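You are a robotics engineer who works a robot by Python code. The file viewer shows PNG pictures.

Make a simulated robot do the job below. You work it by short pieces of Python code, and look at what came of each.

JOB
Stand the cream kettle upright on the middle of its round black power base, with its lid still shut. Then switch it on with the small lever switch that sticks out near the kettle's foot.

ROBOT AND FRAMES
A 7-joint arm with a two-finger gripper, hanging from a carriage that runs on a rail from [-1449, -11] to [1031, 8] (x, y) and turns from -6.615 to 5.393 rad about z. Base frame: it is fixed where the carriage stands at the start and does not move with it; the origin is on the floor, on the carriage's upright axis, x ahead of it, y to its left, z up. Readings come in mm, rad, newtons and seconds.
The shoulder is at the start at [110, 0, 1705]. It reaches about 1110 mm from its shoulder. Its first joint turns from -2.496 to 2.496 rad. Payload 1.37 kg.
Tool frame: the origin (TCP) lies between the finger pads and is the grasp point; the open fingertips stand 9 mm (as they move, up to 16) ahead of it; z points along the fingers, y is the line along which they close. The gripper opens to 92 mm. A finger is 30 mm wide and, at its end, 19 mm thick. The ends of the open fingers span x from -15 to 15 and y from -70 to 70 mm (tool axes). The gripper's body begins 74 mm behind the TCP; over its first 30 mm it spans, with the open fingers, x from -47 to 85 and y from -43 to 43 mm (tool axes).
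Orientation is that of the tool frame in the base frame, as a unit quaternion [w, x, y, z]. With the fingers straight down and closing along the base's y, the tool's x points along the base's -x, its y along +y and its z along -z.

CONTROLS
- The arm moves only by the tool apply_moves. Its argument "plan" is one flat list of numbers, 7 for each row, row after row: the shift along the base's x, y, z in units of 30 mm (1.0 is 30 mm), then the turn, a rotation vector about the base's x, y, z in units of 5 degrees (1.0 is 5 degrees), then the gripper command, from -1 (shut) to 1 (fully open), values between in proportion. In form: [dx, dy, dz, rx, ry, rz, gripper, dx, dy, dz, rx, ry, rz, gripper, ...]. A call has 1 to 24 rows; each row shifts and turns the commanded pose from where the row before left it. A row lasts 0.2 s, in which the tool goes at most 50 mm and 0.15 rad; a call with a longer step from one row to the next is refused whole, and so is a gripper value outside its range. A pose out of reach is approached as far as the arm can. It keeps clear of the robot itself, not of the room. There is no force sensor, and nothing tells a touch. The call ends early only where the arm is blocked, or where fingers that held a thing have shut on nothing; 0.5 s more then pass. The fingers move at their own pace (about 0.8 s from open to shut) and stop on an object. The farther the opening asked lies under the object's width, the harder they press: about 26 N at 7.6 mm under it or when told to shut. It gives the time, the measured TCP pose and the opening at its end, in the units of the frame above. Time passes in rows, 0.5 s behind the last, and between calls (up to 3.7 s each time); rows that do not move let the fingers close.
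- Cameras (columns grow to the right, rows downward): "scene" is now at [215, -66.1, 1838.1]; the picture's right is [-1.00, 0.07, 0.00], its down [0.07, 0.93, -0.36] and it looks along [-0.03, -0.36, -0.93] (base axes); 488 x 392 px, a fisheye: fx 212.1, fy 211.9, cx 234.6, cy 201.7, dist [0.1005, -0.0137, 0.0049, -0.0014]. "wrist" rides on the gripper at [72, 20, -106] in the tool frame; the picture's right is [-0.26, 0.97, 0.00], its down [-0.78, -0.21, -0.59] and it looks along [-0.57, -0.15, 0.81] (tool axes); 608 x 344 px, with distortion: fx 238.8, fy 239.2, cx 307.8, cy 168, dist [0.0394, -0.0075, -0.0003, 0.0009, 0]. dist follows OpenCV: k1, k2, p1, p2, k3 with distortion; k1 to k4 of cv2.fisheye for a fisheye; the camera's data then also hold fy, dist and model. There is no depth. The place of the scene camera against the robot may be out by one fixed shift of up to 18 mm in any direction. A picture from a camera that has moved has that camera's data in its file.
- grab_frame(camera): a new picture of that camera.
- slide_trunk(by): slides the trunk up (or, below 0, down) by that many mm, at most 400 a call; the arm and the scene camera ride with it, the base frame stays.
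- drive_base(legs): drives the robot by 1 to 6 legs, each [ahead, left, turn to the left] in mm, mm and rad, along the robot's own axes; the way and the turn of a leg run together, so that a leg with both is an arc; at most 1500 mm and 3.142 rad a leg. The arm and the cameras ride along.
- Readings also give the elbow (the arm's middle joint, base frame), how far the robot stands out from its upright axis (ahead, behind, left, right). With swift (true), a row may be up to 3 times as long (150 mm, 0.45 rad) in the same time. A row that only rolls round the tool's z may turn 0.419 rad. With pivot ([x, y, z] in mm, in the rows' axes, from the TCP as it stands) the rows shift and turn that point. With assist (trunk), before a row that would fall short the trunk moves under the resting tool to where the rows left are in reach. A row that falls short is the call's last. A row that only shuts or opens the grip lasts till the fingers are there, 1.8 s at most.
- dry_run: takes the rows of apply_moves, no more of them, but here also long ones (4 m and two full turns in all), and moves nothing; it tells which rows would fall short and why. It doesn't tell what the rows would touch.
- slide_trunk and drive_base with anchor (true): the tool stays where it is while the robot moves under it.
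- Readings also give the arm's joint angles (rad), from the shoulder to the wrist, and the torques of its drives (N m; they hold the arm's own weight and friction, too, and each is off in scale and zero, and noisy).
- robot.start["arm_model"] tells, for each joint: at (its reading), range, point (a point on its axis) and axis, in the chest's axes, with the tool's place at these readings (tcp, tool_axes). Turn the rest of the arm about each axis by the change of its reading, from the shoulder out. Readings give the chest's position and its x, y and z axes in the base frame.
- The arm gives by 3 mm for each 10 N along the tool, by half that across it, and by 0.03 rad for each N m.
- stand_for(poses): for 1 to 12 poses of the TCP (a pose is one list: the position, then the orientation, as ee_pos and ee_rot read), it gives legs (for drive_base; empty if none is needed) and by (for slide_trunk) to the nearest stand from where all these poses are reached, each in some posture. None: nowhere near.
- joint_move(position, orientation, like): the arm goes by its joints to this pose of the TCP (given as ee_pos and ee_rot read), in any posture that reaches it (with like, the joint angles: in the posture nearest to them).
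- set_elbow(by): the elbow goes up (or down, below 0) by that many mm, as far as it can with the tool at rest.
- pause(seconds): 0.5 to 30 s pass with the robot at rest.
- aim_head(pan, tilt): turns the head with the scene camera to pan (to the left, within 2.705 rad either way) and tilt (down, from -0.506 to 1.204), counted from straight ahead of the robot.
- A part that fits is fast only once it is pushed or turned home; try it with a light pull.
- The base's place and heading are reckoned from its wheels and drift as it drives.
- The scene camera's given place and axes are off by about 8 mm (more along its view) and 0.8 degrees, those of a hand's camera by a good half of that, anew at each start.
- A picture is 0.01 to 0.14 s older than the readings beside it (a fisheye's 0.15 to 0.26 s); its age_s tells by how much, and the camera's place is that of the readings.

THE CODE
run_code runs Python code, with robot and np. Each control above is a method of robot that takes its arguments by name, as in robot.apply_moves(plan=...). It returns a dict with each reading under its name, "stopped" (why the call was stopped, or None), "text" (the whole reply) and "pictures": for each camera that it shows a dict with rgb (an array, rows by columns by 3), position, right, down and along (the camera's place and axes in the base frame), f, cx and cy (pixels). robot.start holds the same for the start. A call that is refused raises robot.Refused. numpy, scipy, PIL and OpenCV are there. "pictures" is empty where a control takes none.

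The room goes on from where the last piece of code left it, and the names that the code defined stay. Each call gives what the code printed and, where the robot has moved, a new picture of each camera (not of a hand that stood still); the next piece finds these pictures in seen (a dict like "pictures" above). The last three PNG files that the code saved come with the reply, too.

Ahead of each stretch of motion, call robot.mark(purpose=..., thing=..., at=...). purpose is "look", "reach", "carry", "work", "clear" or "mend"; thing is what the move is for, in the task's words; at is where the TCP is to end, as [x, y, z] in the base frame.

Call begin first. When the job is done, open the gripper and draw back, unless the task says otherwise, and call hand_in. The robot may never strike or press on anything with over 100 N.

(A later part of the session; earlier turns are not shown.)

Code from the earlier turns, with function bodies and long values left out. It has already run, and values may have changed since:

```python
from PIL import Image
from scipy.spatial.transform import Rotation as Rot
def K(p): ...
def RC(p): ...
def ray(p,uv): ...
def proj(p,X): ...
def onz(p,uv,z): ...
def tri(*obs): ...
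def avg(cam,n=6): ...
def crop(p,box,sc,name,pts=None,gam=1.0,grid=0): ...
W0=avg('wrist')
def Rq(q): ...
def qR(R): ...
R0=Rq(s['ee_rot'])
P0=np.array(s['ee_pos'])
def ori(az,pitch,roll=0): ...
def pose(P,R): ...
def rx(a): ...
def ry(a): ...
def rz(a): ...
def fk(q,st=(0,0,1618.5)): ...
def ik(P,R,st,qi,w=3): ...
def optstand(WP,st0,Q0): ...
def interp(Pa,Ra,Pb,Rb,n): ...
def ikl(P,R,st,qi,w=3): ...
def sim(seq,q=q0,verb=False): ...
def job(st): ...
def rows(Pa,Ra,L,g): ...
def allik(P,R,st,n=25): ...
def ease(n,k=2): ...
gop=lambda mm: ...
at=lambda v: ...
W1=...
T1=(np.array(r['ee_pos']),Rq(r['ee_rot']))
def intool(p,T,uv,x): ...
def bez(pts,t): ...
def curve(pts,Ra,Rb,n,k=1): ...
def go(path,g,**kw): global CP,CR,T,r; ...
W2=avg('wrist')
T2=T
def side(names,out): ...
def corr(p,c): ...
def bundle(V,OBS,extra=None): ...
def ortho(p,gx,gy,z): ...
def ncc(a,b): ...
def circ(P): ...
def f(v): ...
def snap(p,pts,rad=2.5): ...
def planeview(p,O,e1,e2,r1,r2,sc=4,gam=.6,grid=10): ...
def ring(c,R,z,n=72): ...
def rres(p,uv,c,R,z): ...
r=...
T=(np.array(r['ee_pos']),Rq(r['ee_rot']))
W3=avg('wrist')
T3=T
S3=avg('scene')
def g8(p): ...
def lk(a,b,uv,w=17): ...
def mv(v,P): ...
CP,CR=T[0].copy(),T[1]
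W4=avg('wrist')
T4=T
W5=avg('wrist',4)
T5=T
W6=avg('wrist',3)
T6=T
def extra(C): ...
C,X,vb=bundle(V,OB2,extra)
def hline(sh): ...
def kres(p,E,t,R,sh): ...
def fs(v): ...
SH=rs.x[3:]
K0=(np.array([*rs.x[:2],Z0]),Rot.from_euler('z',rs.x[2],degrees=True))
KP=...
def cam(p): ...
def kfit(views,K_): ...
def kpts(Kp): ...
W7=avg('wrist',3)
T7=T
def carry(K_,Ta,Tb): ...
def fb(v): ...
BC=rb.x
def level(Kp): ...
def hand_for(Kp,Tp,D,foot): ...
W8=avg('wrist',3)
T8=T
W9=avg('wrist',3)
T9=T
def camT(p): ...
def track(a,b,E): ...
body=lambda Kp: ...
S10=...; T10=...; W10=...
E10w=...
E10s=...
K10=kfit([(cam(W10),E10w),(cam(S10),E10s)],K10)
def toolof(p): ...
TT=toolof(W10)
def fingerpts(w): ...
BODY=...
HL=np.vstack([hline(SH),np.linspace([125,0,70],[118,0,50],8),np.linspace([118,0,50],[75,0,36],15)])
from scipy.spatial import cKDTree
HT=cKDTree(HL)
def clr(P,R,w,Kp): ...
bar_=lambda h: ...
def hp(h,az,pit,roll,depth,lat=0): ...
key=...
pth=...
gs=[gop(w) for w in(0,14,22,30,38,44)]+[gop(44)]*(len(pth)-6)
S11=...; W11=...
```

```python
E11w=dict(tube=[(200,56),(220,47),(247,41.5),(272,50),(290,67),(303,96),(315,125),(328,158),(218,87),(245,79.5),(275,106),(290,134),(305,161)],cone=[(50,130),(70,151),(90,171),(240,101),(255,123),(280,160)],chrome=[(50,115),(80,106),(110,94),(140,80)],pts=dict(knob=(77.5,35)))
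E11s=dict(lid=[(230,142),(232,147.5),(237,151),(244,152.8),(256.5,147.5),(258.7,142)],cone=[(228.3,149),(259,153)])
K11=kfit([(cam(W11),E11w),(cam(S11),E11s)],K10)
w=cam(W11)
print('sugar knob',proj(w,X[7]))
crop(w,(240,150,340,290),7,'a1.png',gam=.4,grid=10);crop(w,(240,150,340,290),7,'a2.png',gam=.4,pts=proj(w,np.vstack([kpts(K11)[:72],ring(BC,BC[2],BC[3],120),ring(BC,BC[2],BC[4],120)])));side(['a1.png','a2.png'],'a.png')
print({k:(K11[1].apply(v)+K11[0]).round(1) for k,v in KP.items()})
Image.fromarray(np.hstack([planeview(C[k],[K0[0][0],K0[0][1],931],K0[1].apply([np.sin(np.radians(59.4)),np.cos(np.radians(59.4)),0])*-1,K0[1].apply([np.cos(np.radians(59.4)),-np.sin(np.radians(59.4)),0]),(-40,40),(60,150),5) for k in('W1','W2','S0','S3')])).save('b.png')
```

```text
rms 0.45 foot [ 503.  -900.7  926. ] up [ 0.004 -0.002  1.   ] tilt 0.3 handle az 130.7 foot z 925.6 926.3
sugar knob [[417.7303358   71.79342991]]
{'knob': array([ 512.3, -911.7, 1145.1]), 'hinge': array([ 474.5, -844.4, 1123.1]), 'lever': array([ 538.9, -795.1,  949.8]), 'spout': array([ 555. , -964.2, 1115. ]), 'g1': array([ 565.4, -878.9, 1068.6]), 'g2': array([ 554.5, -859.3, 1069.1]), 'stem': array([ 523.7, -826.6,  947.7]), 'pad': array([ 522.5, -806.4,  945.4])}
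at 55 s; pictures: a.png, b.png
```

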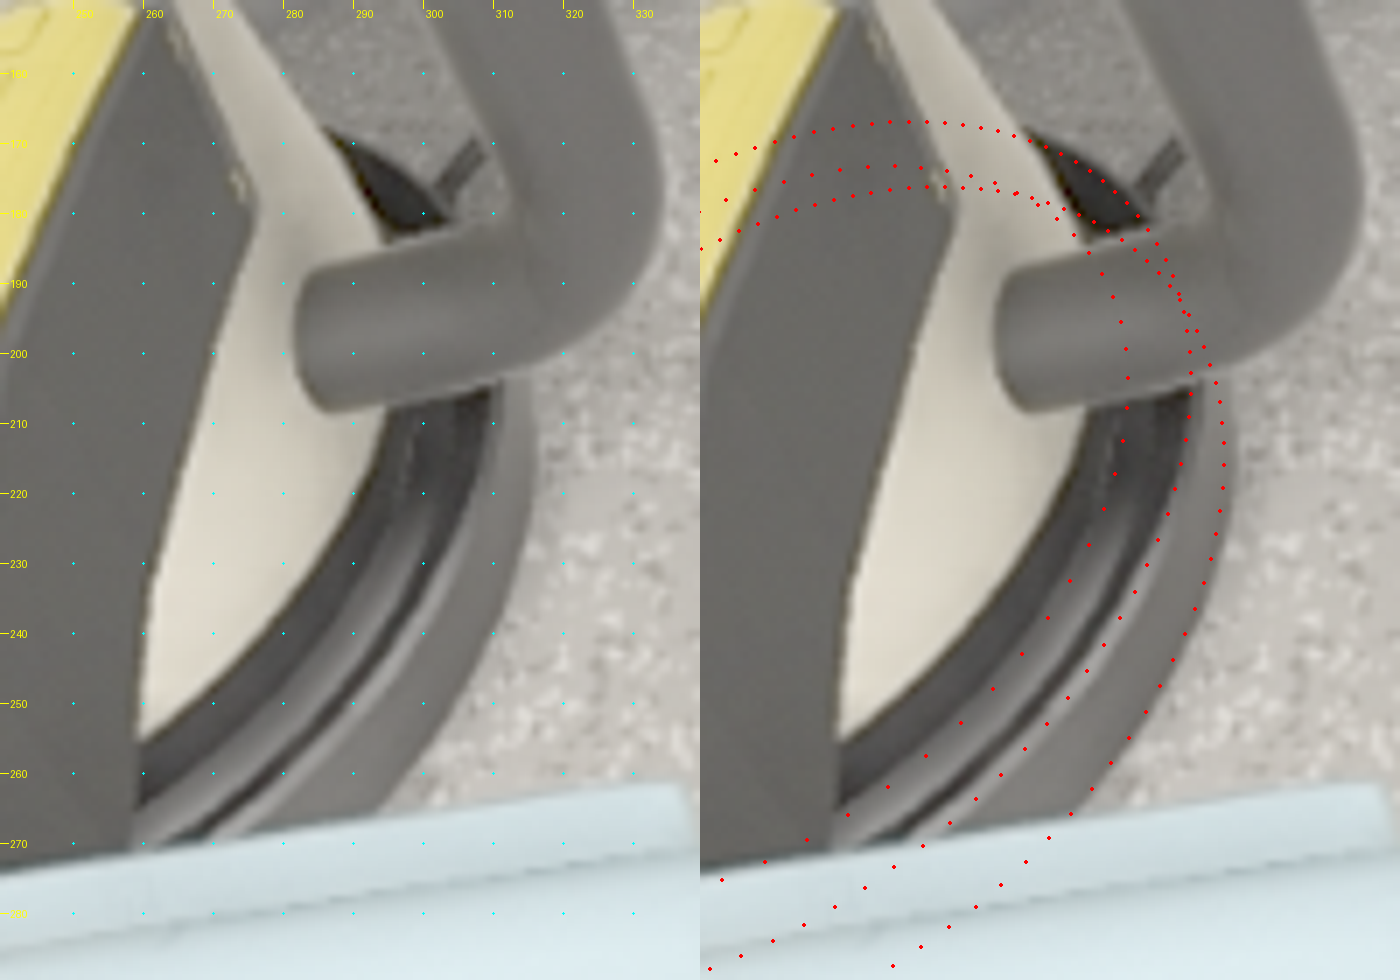

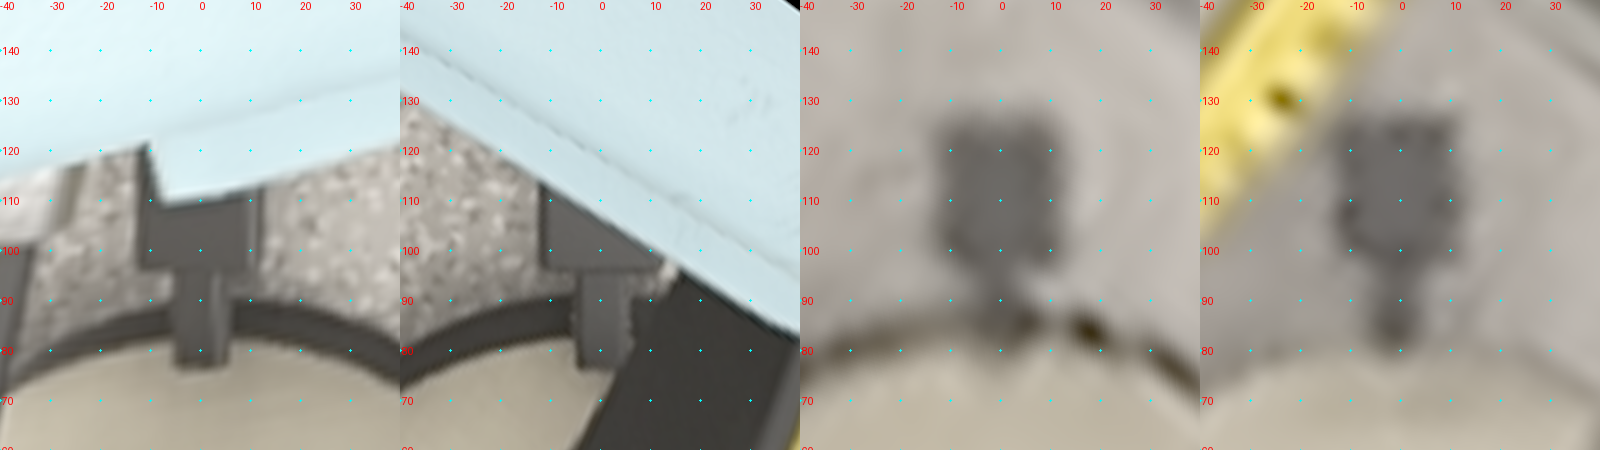

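```python
la=np.radians(130.7-59.4);el=np.array([np.cos(la),np.sin(la),0]);KC=np.array([503,-900.7,0])
RP=ori(np.degrees(la)+180,45);PPp=KC+el*120+[0,0,1000];PE=KC+el*109+[0,0,950]
pth=curve([CP,(490,-735,1058),PPp+[0,15,25],PPp],CR,RP,10,2)
ws=np.interp(np.arange(10),[0,5],[40,0])
print([[a.min().round() for a in clr(P,R,w_,K11)] for (P,R),w_ in zip(pth,ws)],[a.min().round() for a in clr(PE,RP,0,K11)])
tx=robot.dry_run(plan=rows(CP,CR,pth+[(PE+[0,0,-8],RP)],0))['text'];print(tx)
robot.mark(purpose='reach',thing='lever switch',at=[float(v) for v in KC+el*109+[0,0,963]])
if tx.startswith('every') and go(pth,[gop(w_) for w_ in ws]):
    W12=avg('wrist',4);T12=T;S12=avg('scene',4);w=cam(W12)
    et=np.array([-el[1],el[0],0]);pad=lambda z:[KC+el*a+et*b+[0,0,z] for a in(96,127) for b in(-12,12)]
    crop(w,(130,20,470,300),4,'a.png',gam=.5,grid=10,pts=proj(w,np.vstack([pad(946),ring(BC,BC[2],BC[4],72)])))
```

```text
[[np.float64(39.0), np.float64(47.0)], [np.float64(45.0), np.float64(52.0)], [np.float64(53.0), np.float64(55.0)], [np.float64(58.0), np.float64(55.0)], [np.float64(66.0), np.float64(54.0)], [np.float64(74.0), np.float64(51.0)], [np.float64(80.0), np.float64(45.0)], [np.float64(83.0), np.float64(39.0)], [np.float64(73.0), np.float64(35.0)], [np.float64(68.0), np.float64(32.0)]] [np.float64(60.0), np.float64(16.0)]
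every row is in reach
t: 57.8
ee_pos: [539.9, -787.3, 999.7]
ee_rot: [-0.312, -0.536, 0.752, -0.225]
opening: 0.0
joint angles: [0.695, 0.106, -0.524, 0.222, 1.831, 0.262, 0.497]
joint torques: [1.1, 12.79, -10.7, 3.35, -0.28, -0.89, -0.11]
elbow: [602.4, -396.2, 1215.1]
joints allow a turn about the tool's z of: [2.443, -3.665]
trunk travel left (down, up): [-477.0, 104.0]
robot x, y, heading: [474.4, 6.5, -1.435]
stands out: [817.0, 140.0, 148.0, 116.0]
chest position: [474.0, 5.2, 1560.0]
chest axes: [[0.1281, -0.9918, -0.0001], [0.9918, 0.1281, 0.0], [0.0, -0.0001, 1.0]]
head pan, tilt: [-0.07, 1.101]
err [-1.6 -0.3 -0.3] [-0.29 -0.14 -0.25]
at 58 s; pictures: scene, wrist, a.png
```

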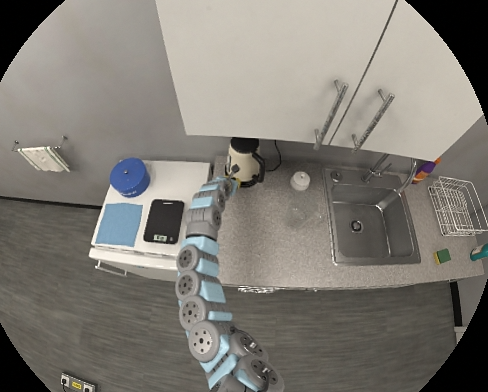

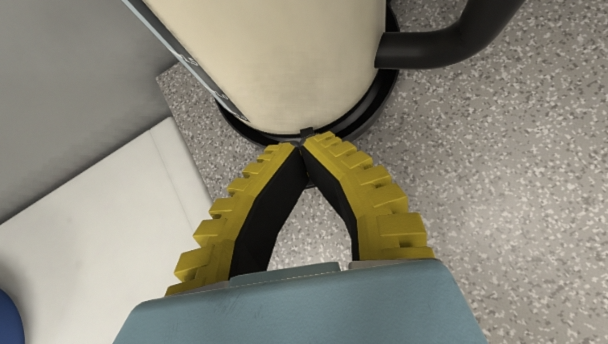

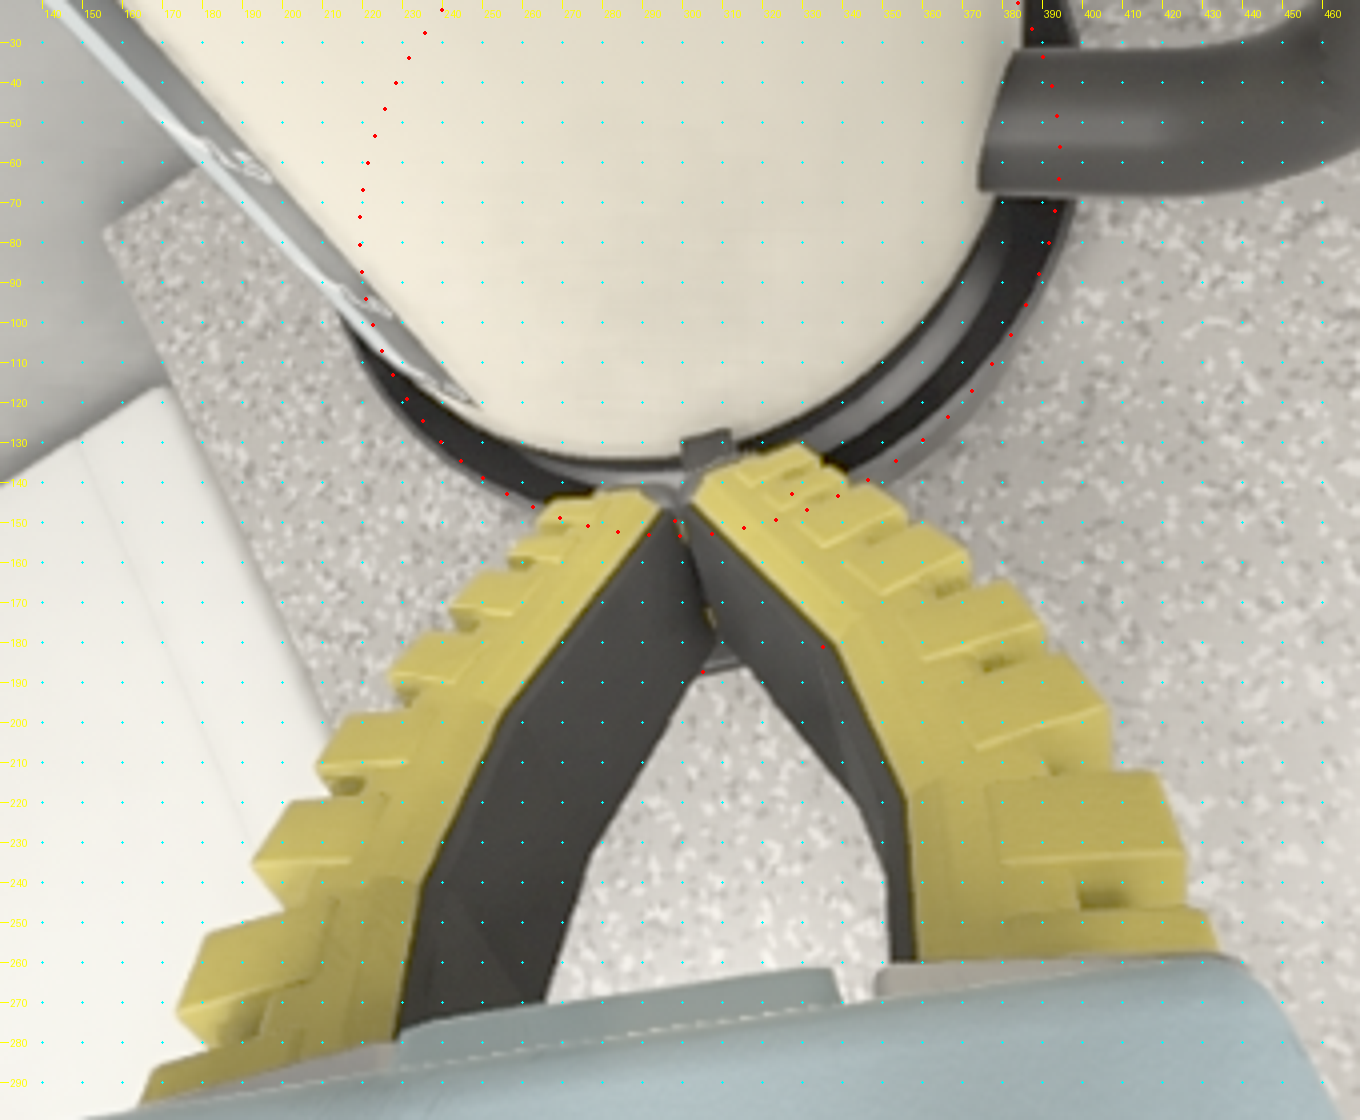

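```python
eo=snap(W12,[(222,116),(232,129),(245,139),(258,145),(358,135),(374,120),(386,101),(395,80)],2);print('base',circ(onz(w,eo,BC[4])))
ec=snap(W12,[(255,125.5),(270,132),(285,134),(297,133.5),(320,127),(335,120),(350,108.5),(365,92),(376,75)],2)
for z in(934,937,940):print('kettle',z,circ(onz(w,ec,z)))
PE=KC+el*106+[1,0,953]
robot.mark(purpose='work',thing='lever switch',at=[float(v) for v in PE+[0,0,-4]])
pth=[(PE+el*a+[0,0,b],RP) for a,b in((10,38),(4,25),(1,15),(0,9),(0,4),(0,0))]
if go(pth,-1):
    W13=avg('wrist',3);T13=T;S13=avg('scene',3);w=cam(W13);print(toolof(W13)[0])
    crop(w,(130,20,470,300),4,'a.png',gam=.5,grid=10,pts=proj(w,np.vstack([pad(946),onz(cam(W12),ec,937)])))
    crop(cam(S13),(210,130,290,210),8,'b.png',gam=.5,grid=10)
```

```text
base (array([ 501.6, -905.9,   97.7]), np.float64(1.65))
kettle 934 (array([ 505.7, -903.2,   80.2]), np.float64(0.13))
kettle 937 (array([ 506.1, -900.9,   78.9]), np.float64(0.12))
kettle 940 (array([ 506.4, -898.7,   77.7]), np.float64(0.12))
t: 59.3
ee_pos: [536.5, -802.0, 958.6]
ee_rot: [-0.311, -0.54, 0.749, -0.223]
opening: 0.0
joint angles: [0.67, 0.152, -0.449, 0.166, 1.862, 0.243, 0.71]
joint torques: [0.06, -2.68, -2.01, -12.05, 0.7, 3.57, -0.01]
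elbow: [575.1, -411.7, 1193.6]
joints allow a turn about the tool's z of: [2.269, -5.585]
trunk travel left (down, up): [-477.0, 104.0]
robot x, y, heading: [474.4, 6.5, -1.435]
stands out: [830.0, 140.0, 119.0, 127.0]
chest position: [474.5, 4.6, 1559.6]
chest axes: [[0.1281, -0.9918, 0.0007], [0.9918, 0.1281, -0.0001], [0.0, 0.0007, 1.0]]
head pan, tilt: [-0.07, 1.101]
err [-1.5 -1.7  5.6] [0.01 0.11 0.24]
[ 536.38392157 -800.55409177  957.85891841]
at 59 s; pictures: scene, wrist, a.png, b.png
```

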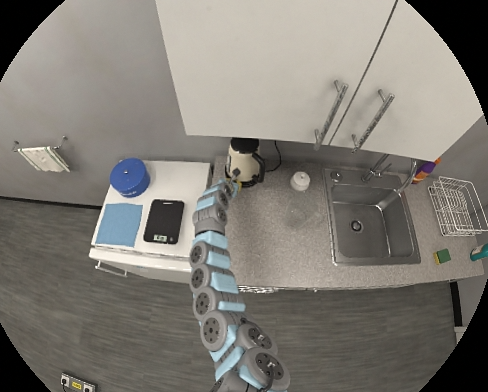

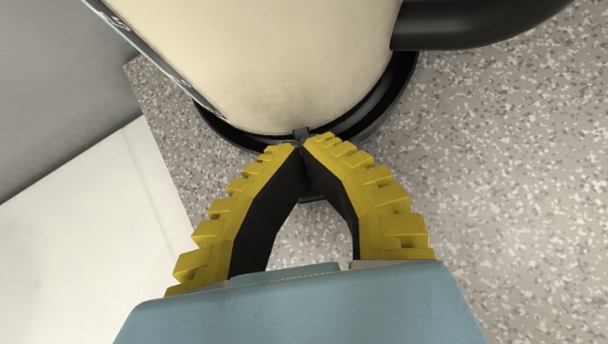

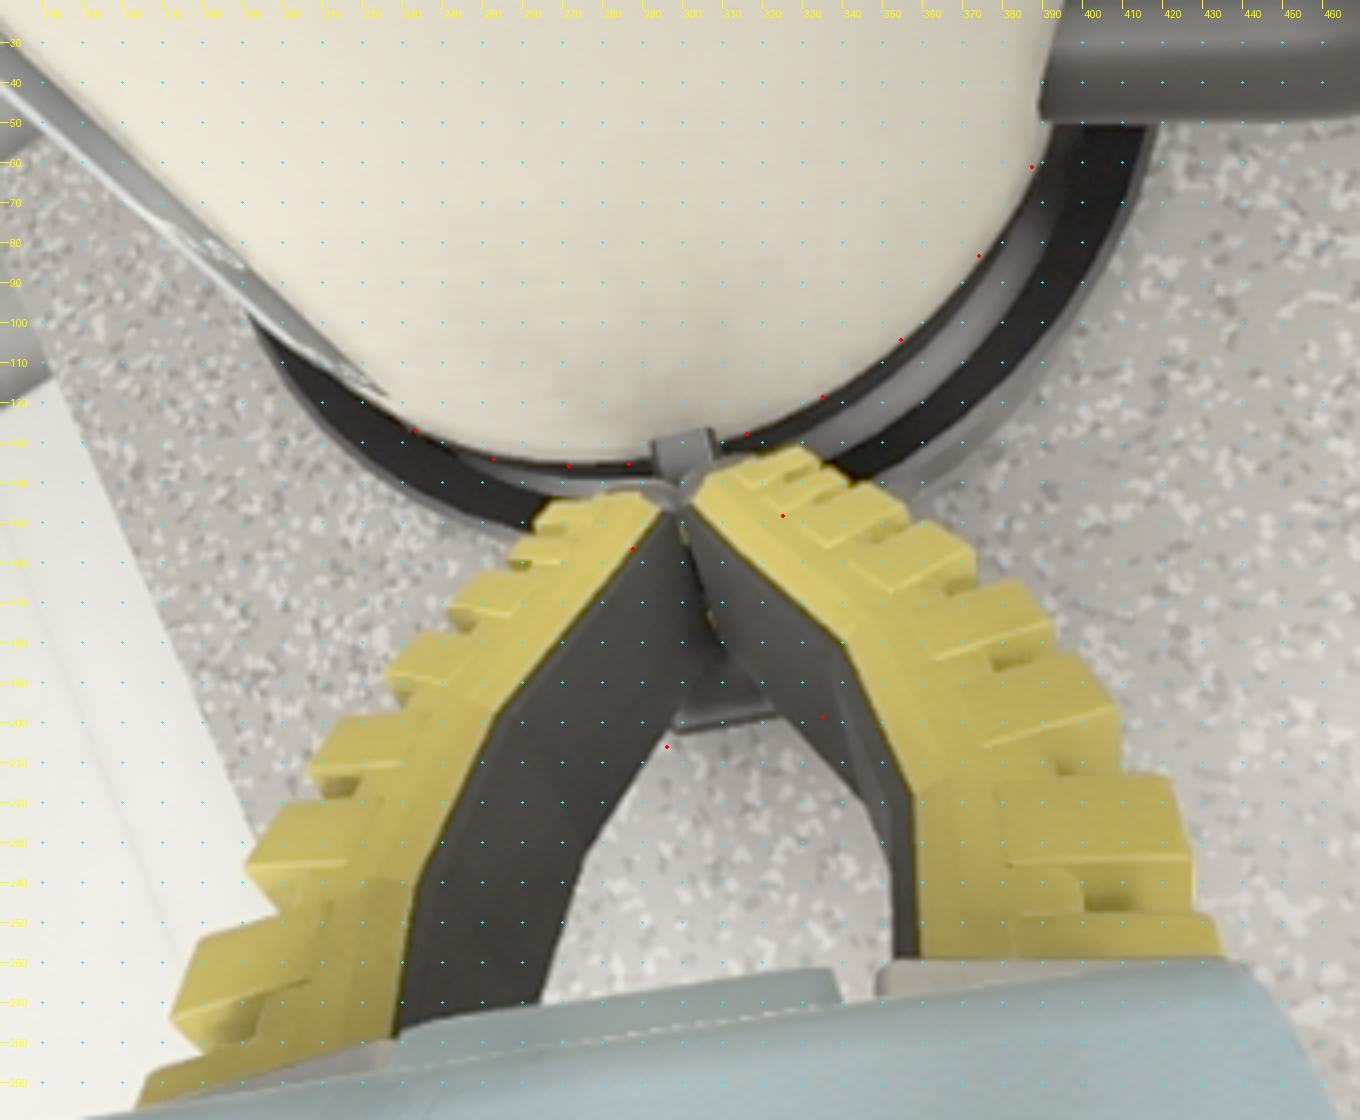

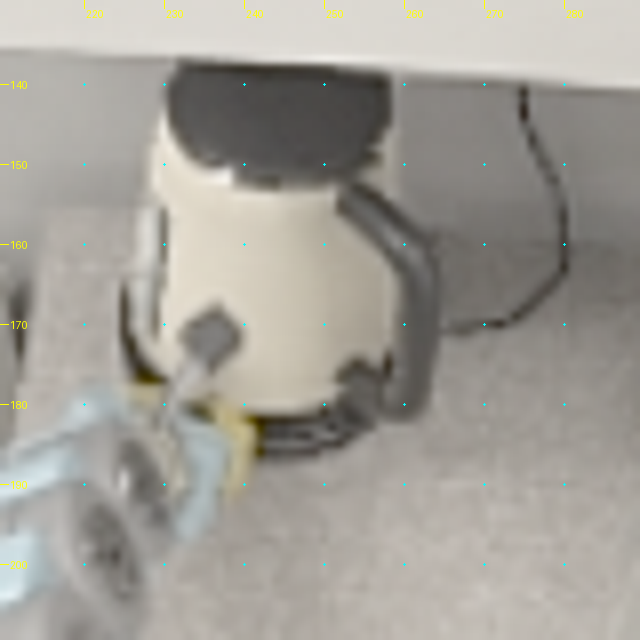

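```python
q13=np.array(r['joint angles']);st=(474,-1.442,1560)
J=np.array([(fk(q13+1e-5*np.eye(7)[i],st)[0]-fk(q13,st)[0])/1e-5/1000 for i in range(7)])
dt=np.array(r['joint torques'])-np.array([1.1,12.79,-10.7,3.35,-0.28,-0.89,-0.11]);print(J.round(2),dt,np.linalg.lstsq(J,dt,rcond=None)[0],dt@J[:,2]/(J[:,2]@J[:,2]))
Image.fromarray(np.hstack([planeview(cam(p),KC+[0,0,946],et,-el,(-30,30),(-140,-60),10,gam=.4) for p in(W12,W13)])).save('a.png')
crop(W12,(280,115,345,215),9,'b1.png',gam=.4,grid=10);crop(W13,(280,115,345,215),9,'b2.png',gam=.4,grid=10);side(['b1.png','b2.png'],'b.png')
```

```text
[[-0.7  -0.05  0.  ]
 [-0.83 -1.37  1.67]
 [-1.13  0.29 -0.69]
 [-1.37 -0.76  1.36]
 [ 0.16  0.04 -0.09]
 [-0.39  0.55 -0.49]
 [ 0.    0.    0.  ]] [ -1.04 -15.47   8.69 -15.4    0.98   4.46   0.1 ] [  0.04715802  -6.13265735 -14.56889651] -10.254664043979018
at 59 s; pictures: a.png, b.png
```

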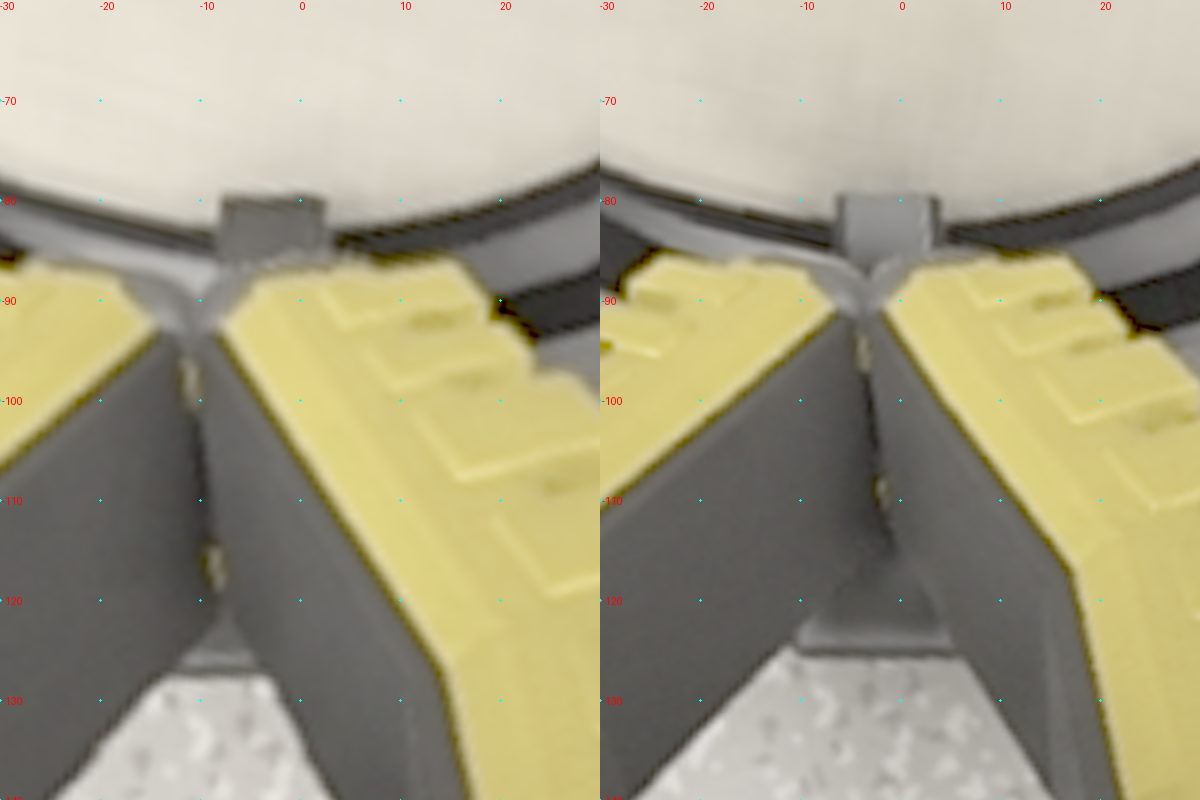

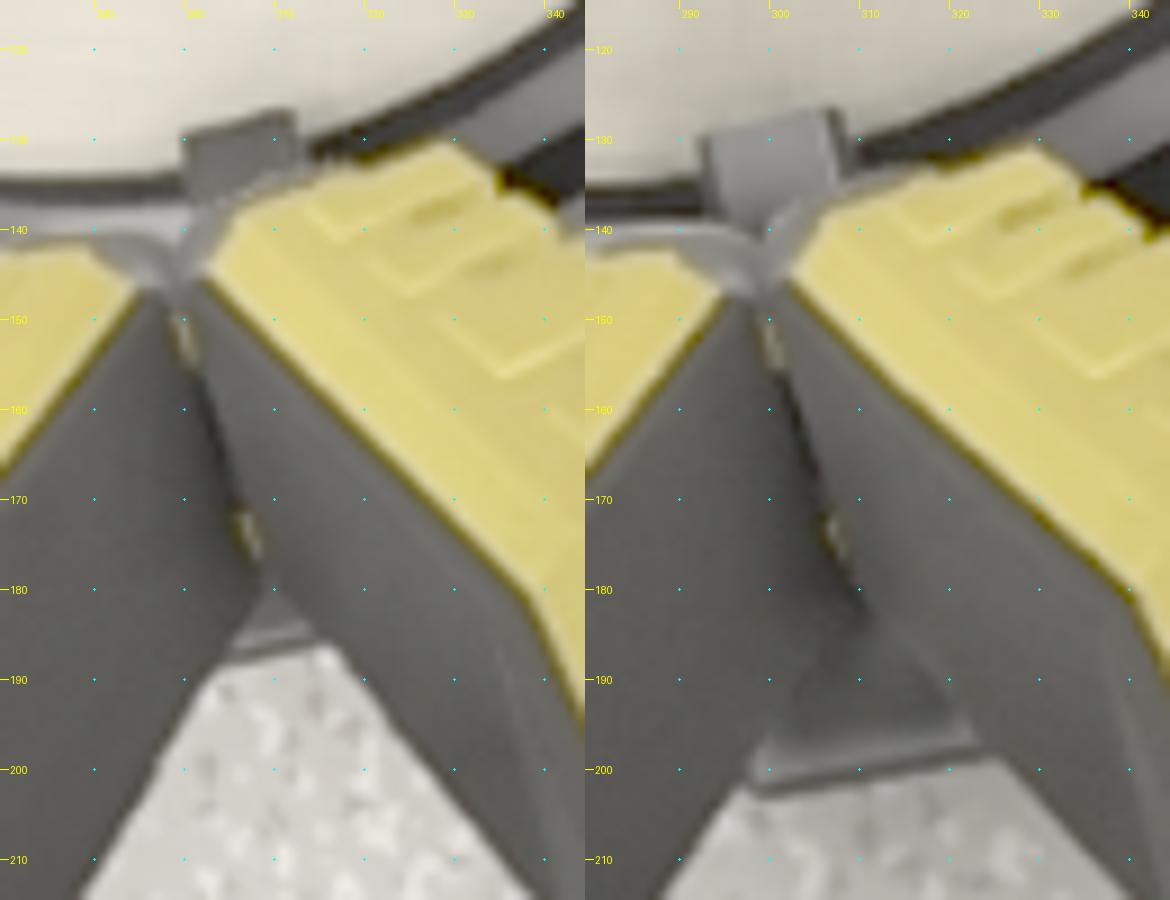

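```python
PF=KC+el*200+[0,0,1030];RF=ori(np.degrees(la)+180,25)
robot.mark(purpose='clear',thing='lever switch',at=[float(v) for v in PF])
pth=curve([CP,CP+el*5+[0,0,45],PF],CR,RF,8,2)
if go(pth,[-1,-1,-1,-.3,.4,1,1,1]):
    W14=avg('wrist',4);T14=T;S14=avg('scene',4);w=cam(W14)
    crop(w,(130,20,470,300),4,'a.png',gam=.6,grid=10,pts=proj(w,np.array(pad(946))-2*et))
    crop(cam(S14),(210,130,290,210),8,'b.png',gam=.6,grid=10)
```

```text
t: 61.4
ee_pos: [568.0, -710.1, 1030.3]
ee_rot: [-0.434, -0.495, 0.685, -0.314]
opening: 91.6
joint angles: [0.351, -0.005, -0.487, 0.354, 1.625, 0.134, 0.595]
joint torques: [0.64, 10.33, -6.84, 2.93, -0.27, -1.22, -0.16]
elbow: [666.2, -270.9, 1170.7]
joints allow a turn about the tool's z of: [2.269, -3.84]
trunk travel left (down, up): [-477.0, 104.0]
robot x, y, heading: [474.4, 6.5, -1.435]
stands out: [762.0, 140.0, 230.0, 100.0]
chest position: [474.5, 5.0, 1559.5]
chest axes: [[0.1281, -0.9918, 0.0001], [0.9918, 0.1281, 0.0], [0.0, 0.0001, 1.0]]
head pan, tilt: [-0.07, 1.101]
err [0.9 1.2 0.3] [ 0.24 -0.11  0.42]
at 61 s; pictures: scene, wrist, a.png, b.png
```

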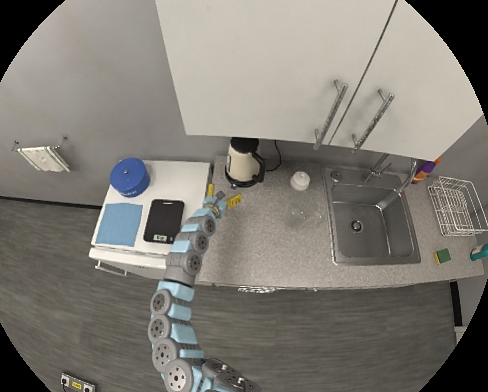

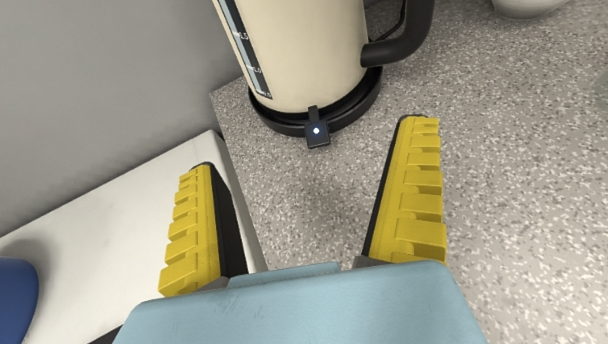

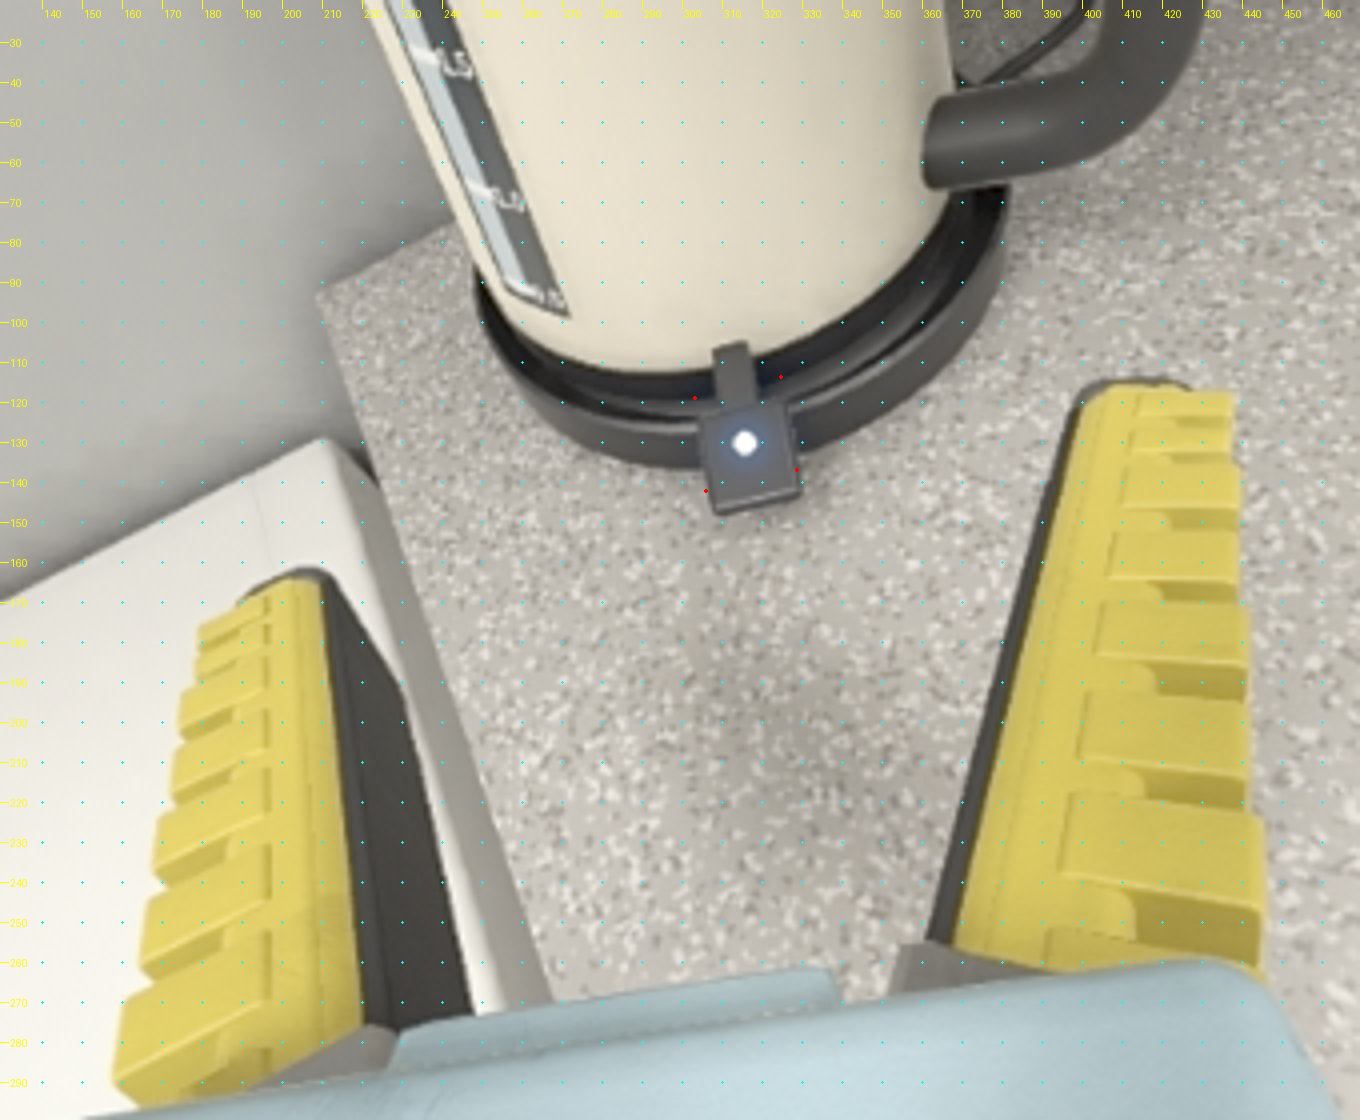

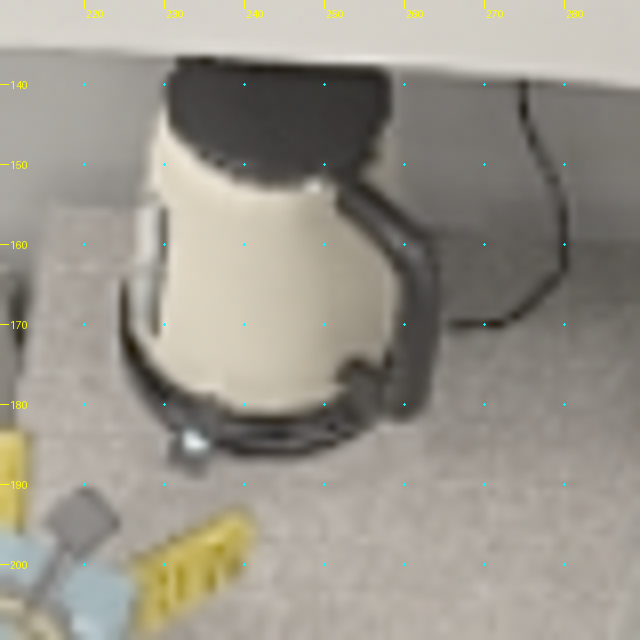

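```python
eo=snap(W14,[(256,113),(265,124),(277,132),(290,136),(301,136.5),(335,131),(350,124),(365,113),(377,97),(381,85)],2)
ec=snap(W14,[(262,102),(275,109),(288,112),(301,112.5),(324,107.5),(338,101),(352,90),(362,78)],2)
print('base',circ(onz(w,eo,909)),'kettle',circ(onz(w,ec,938)))
W15=avg('wrist',2)
crop(S3,(80,120,488,300),3,'a1.png');crop(S14,(80,120,488,300),3,'a2.png')
Image.fromarray(np.vstack([np.array(Image.open(n)) for n in('a1.png','a2.png')])).save('a.png')
import os;os.remove('a1.png');os.remove('a2.png');crop(W15,(220,30,420,170),4,'b.png')
```

```text
base (array([ 504. , -895.3,   89.8]), np.float64(0.17)) kettle (array([ 505.7, -901.7,   79.1]), np.float64(0.05))
at 61 s; pictures: a.png, b.png
```

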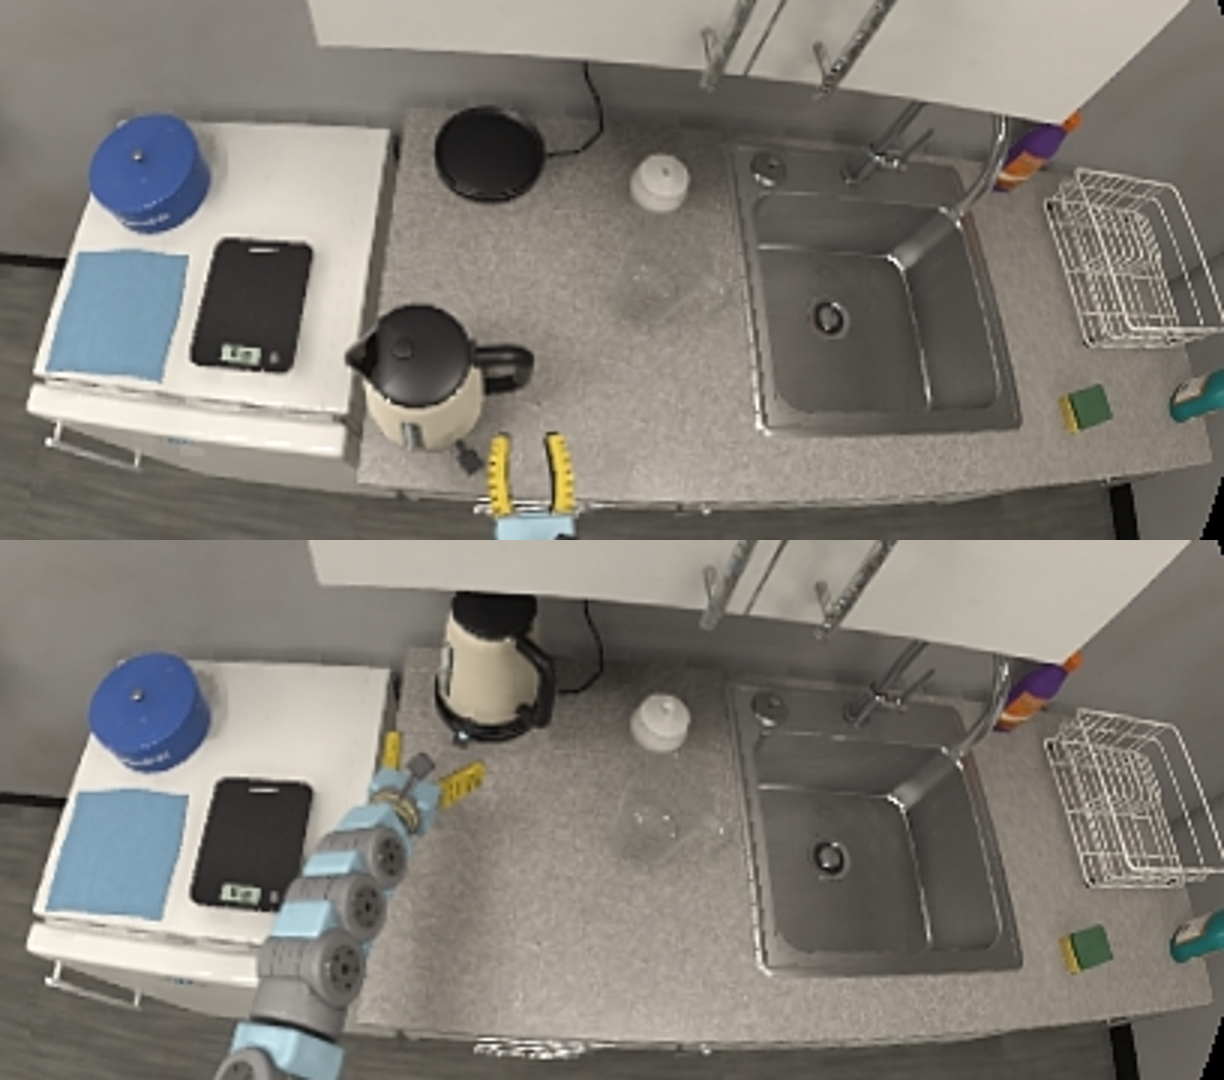

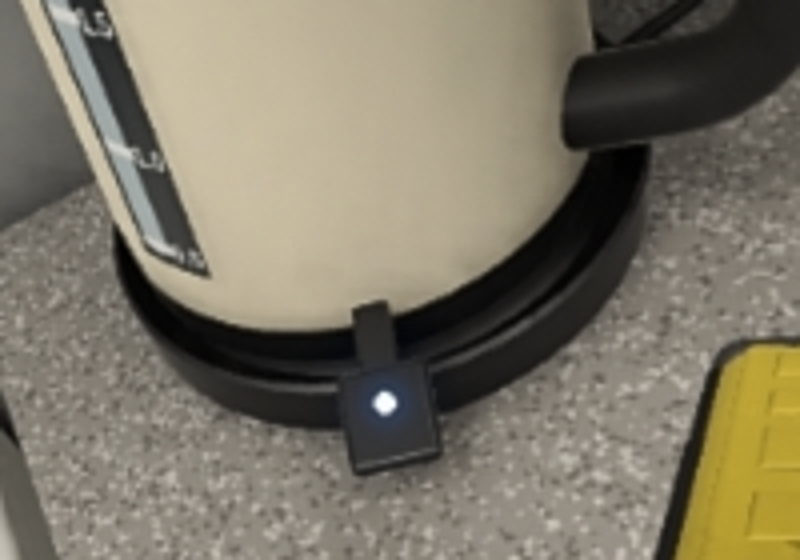

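Request:
hand_in()

```text
Handed in.
```

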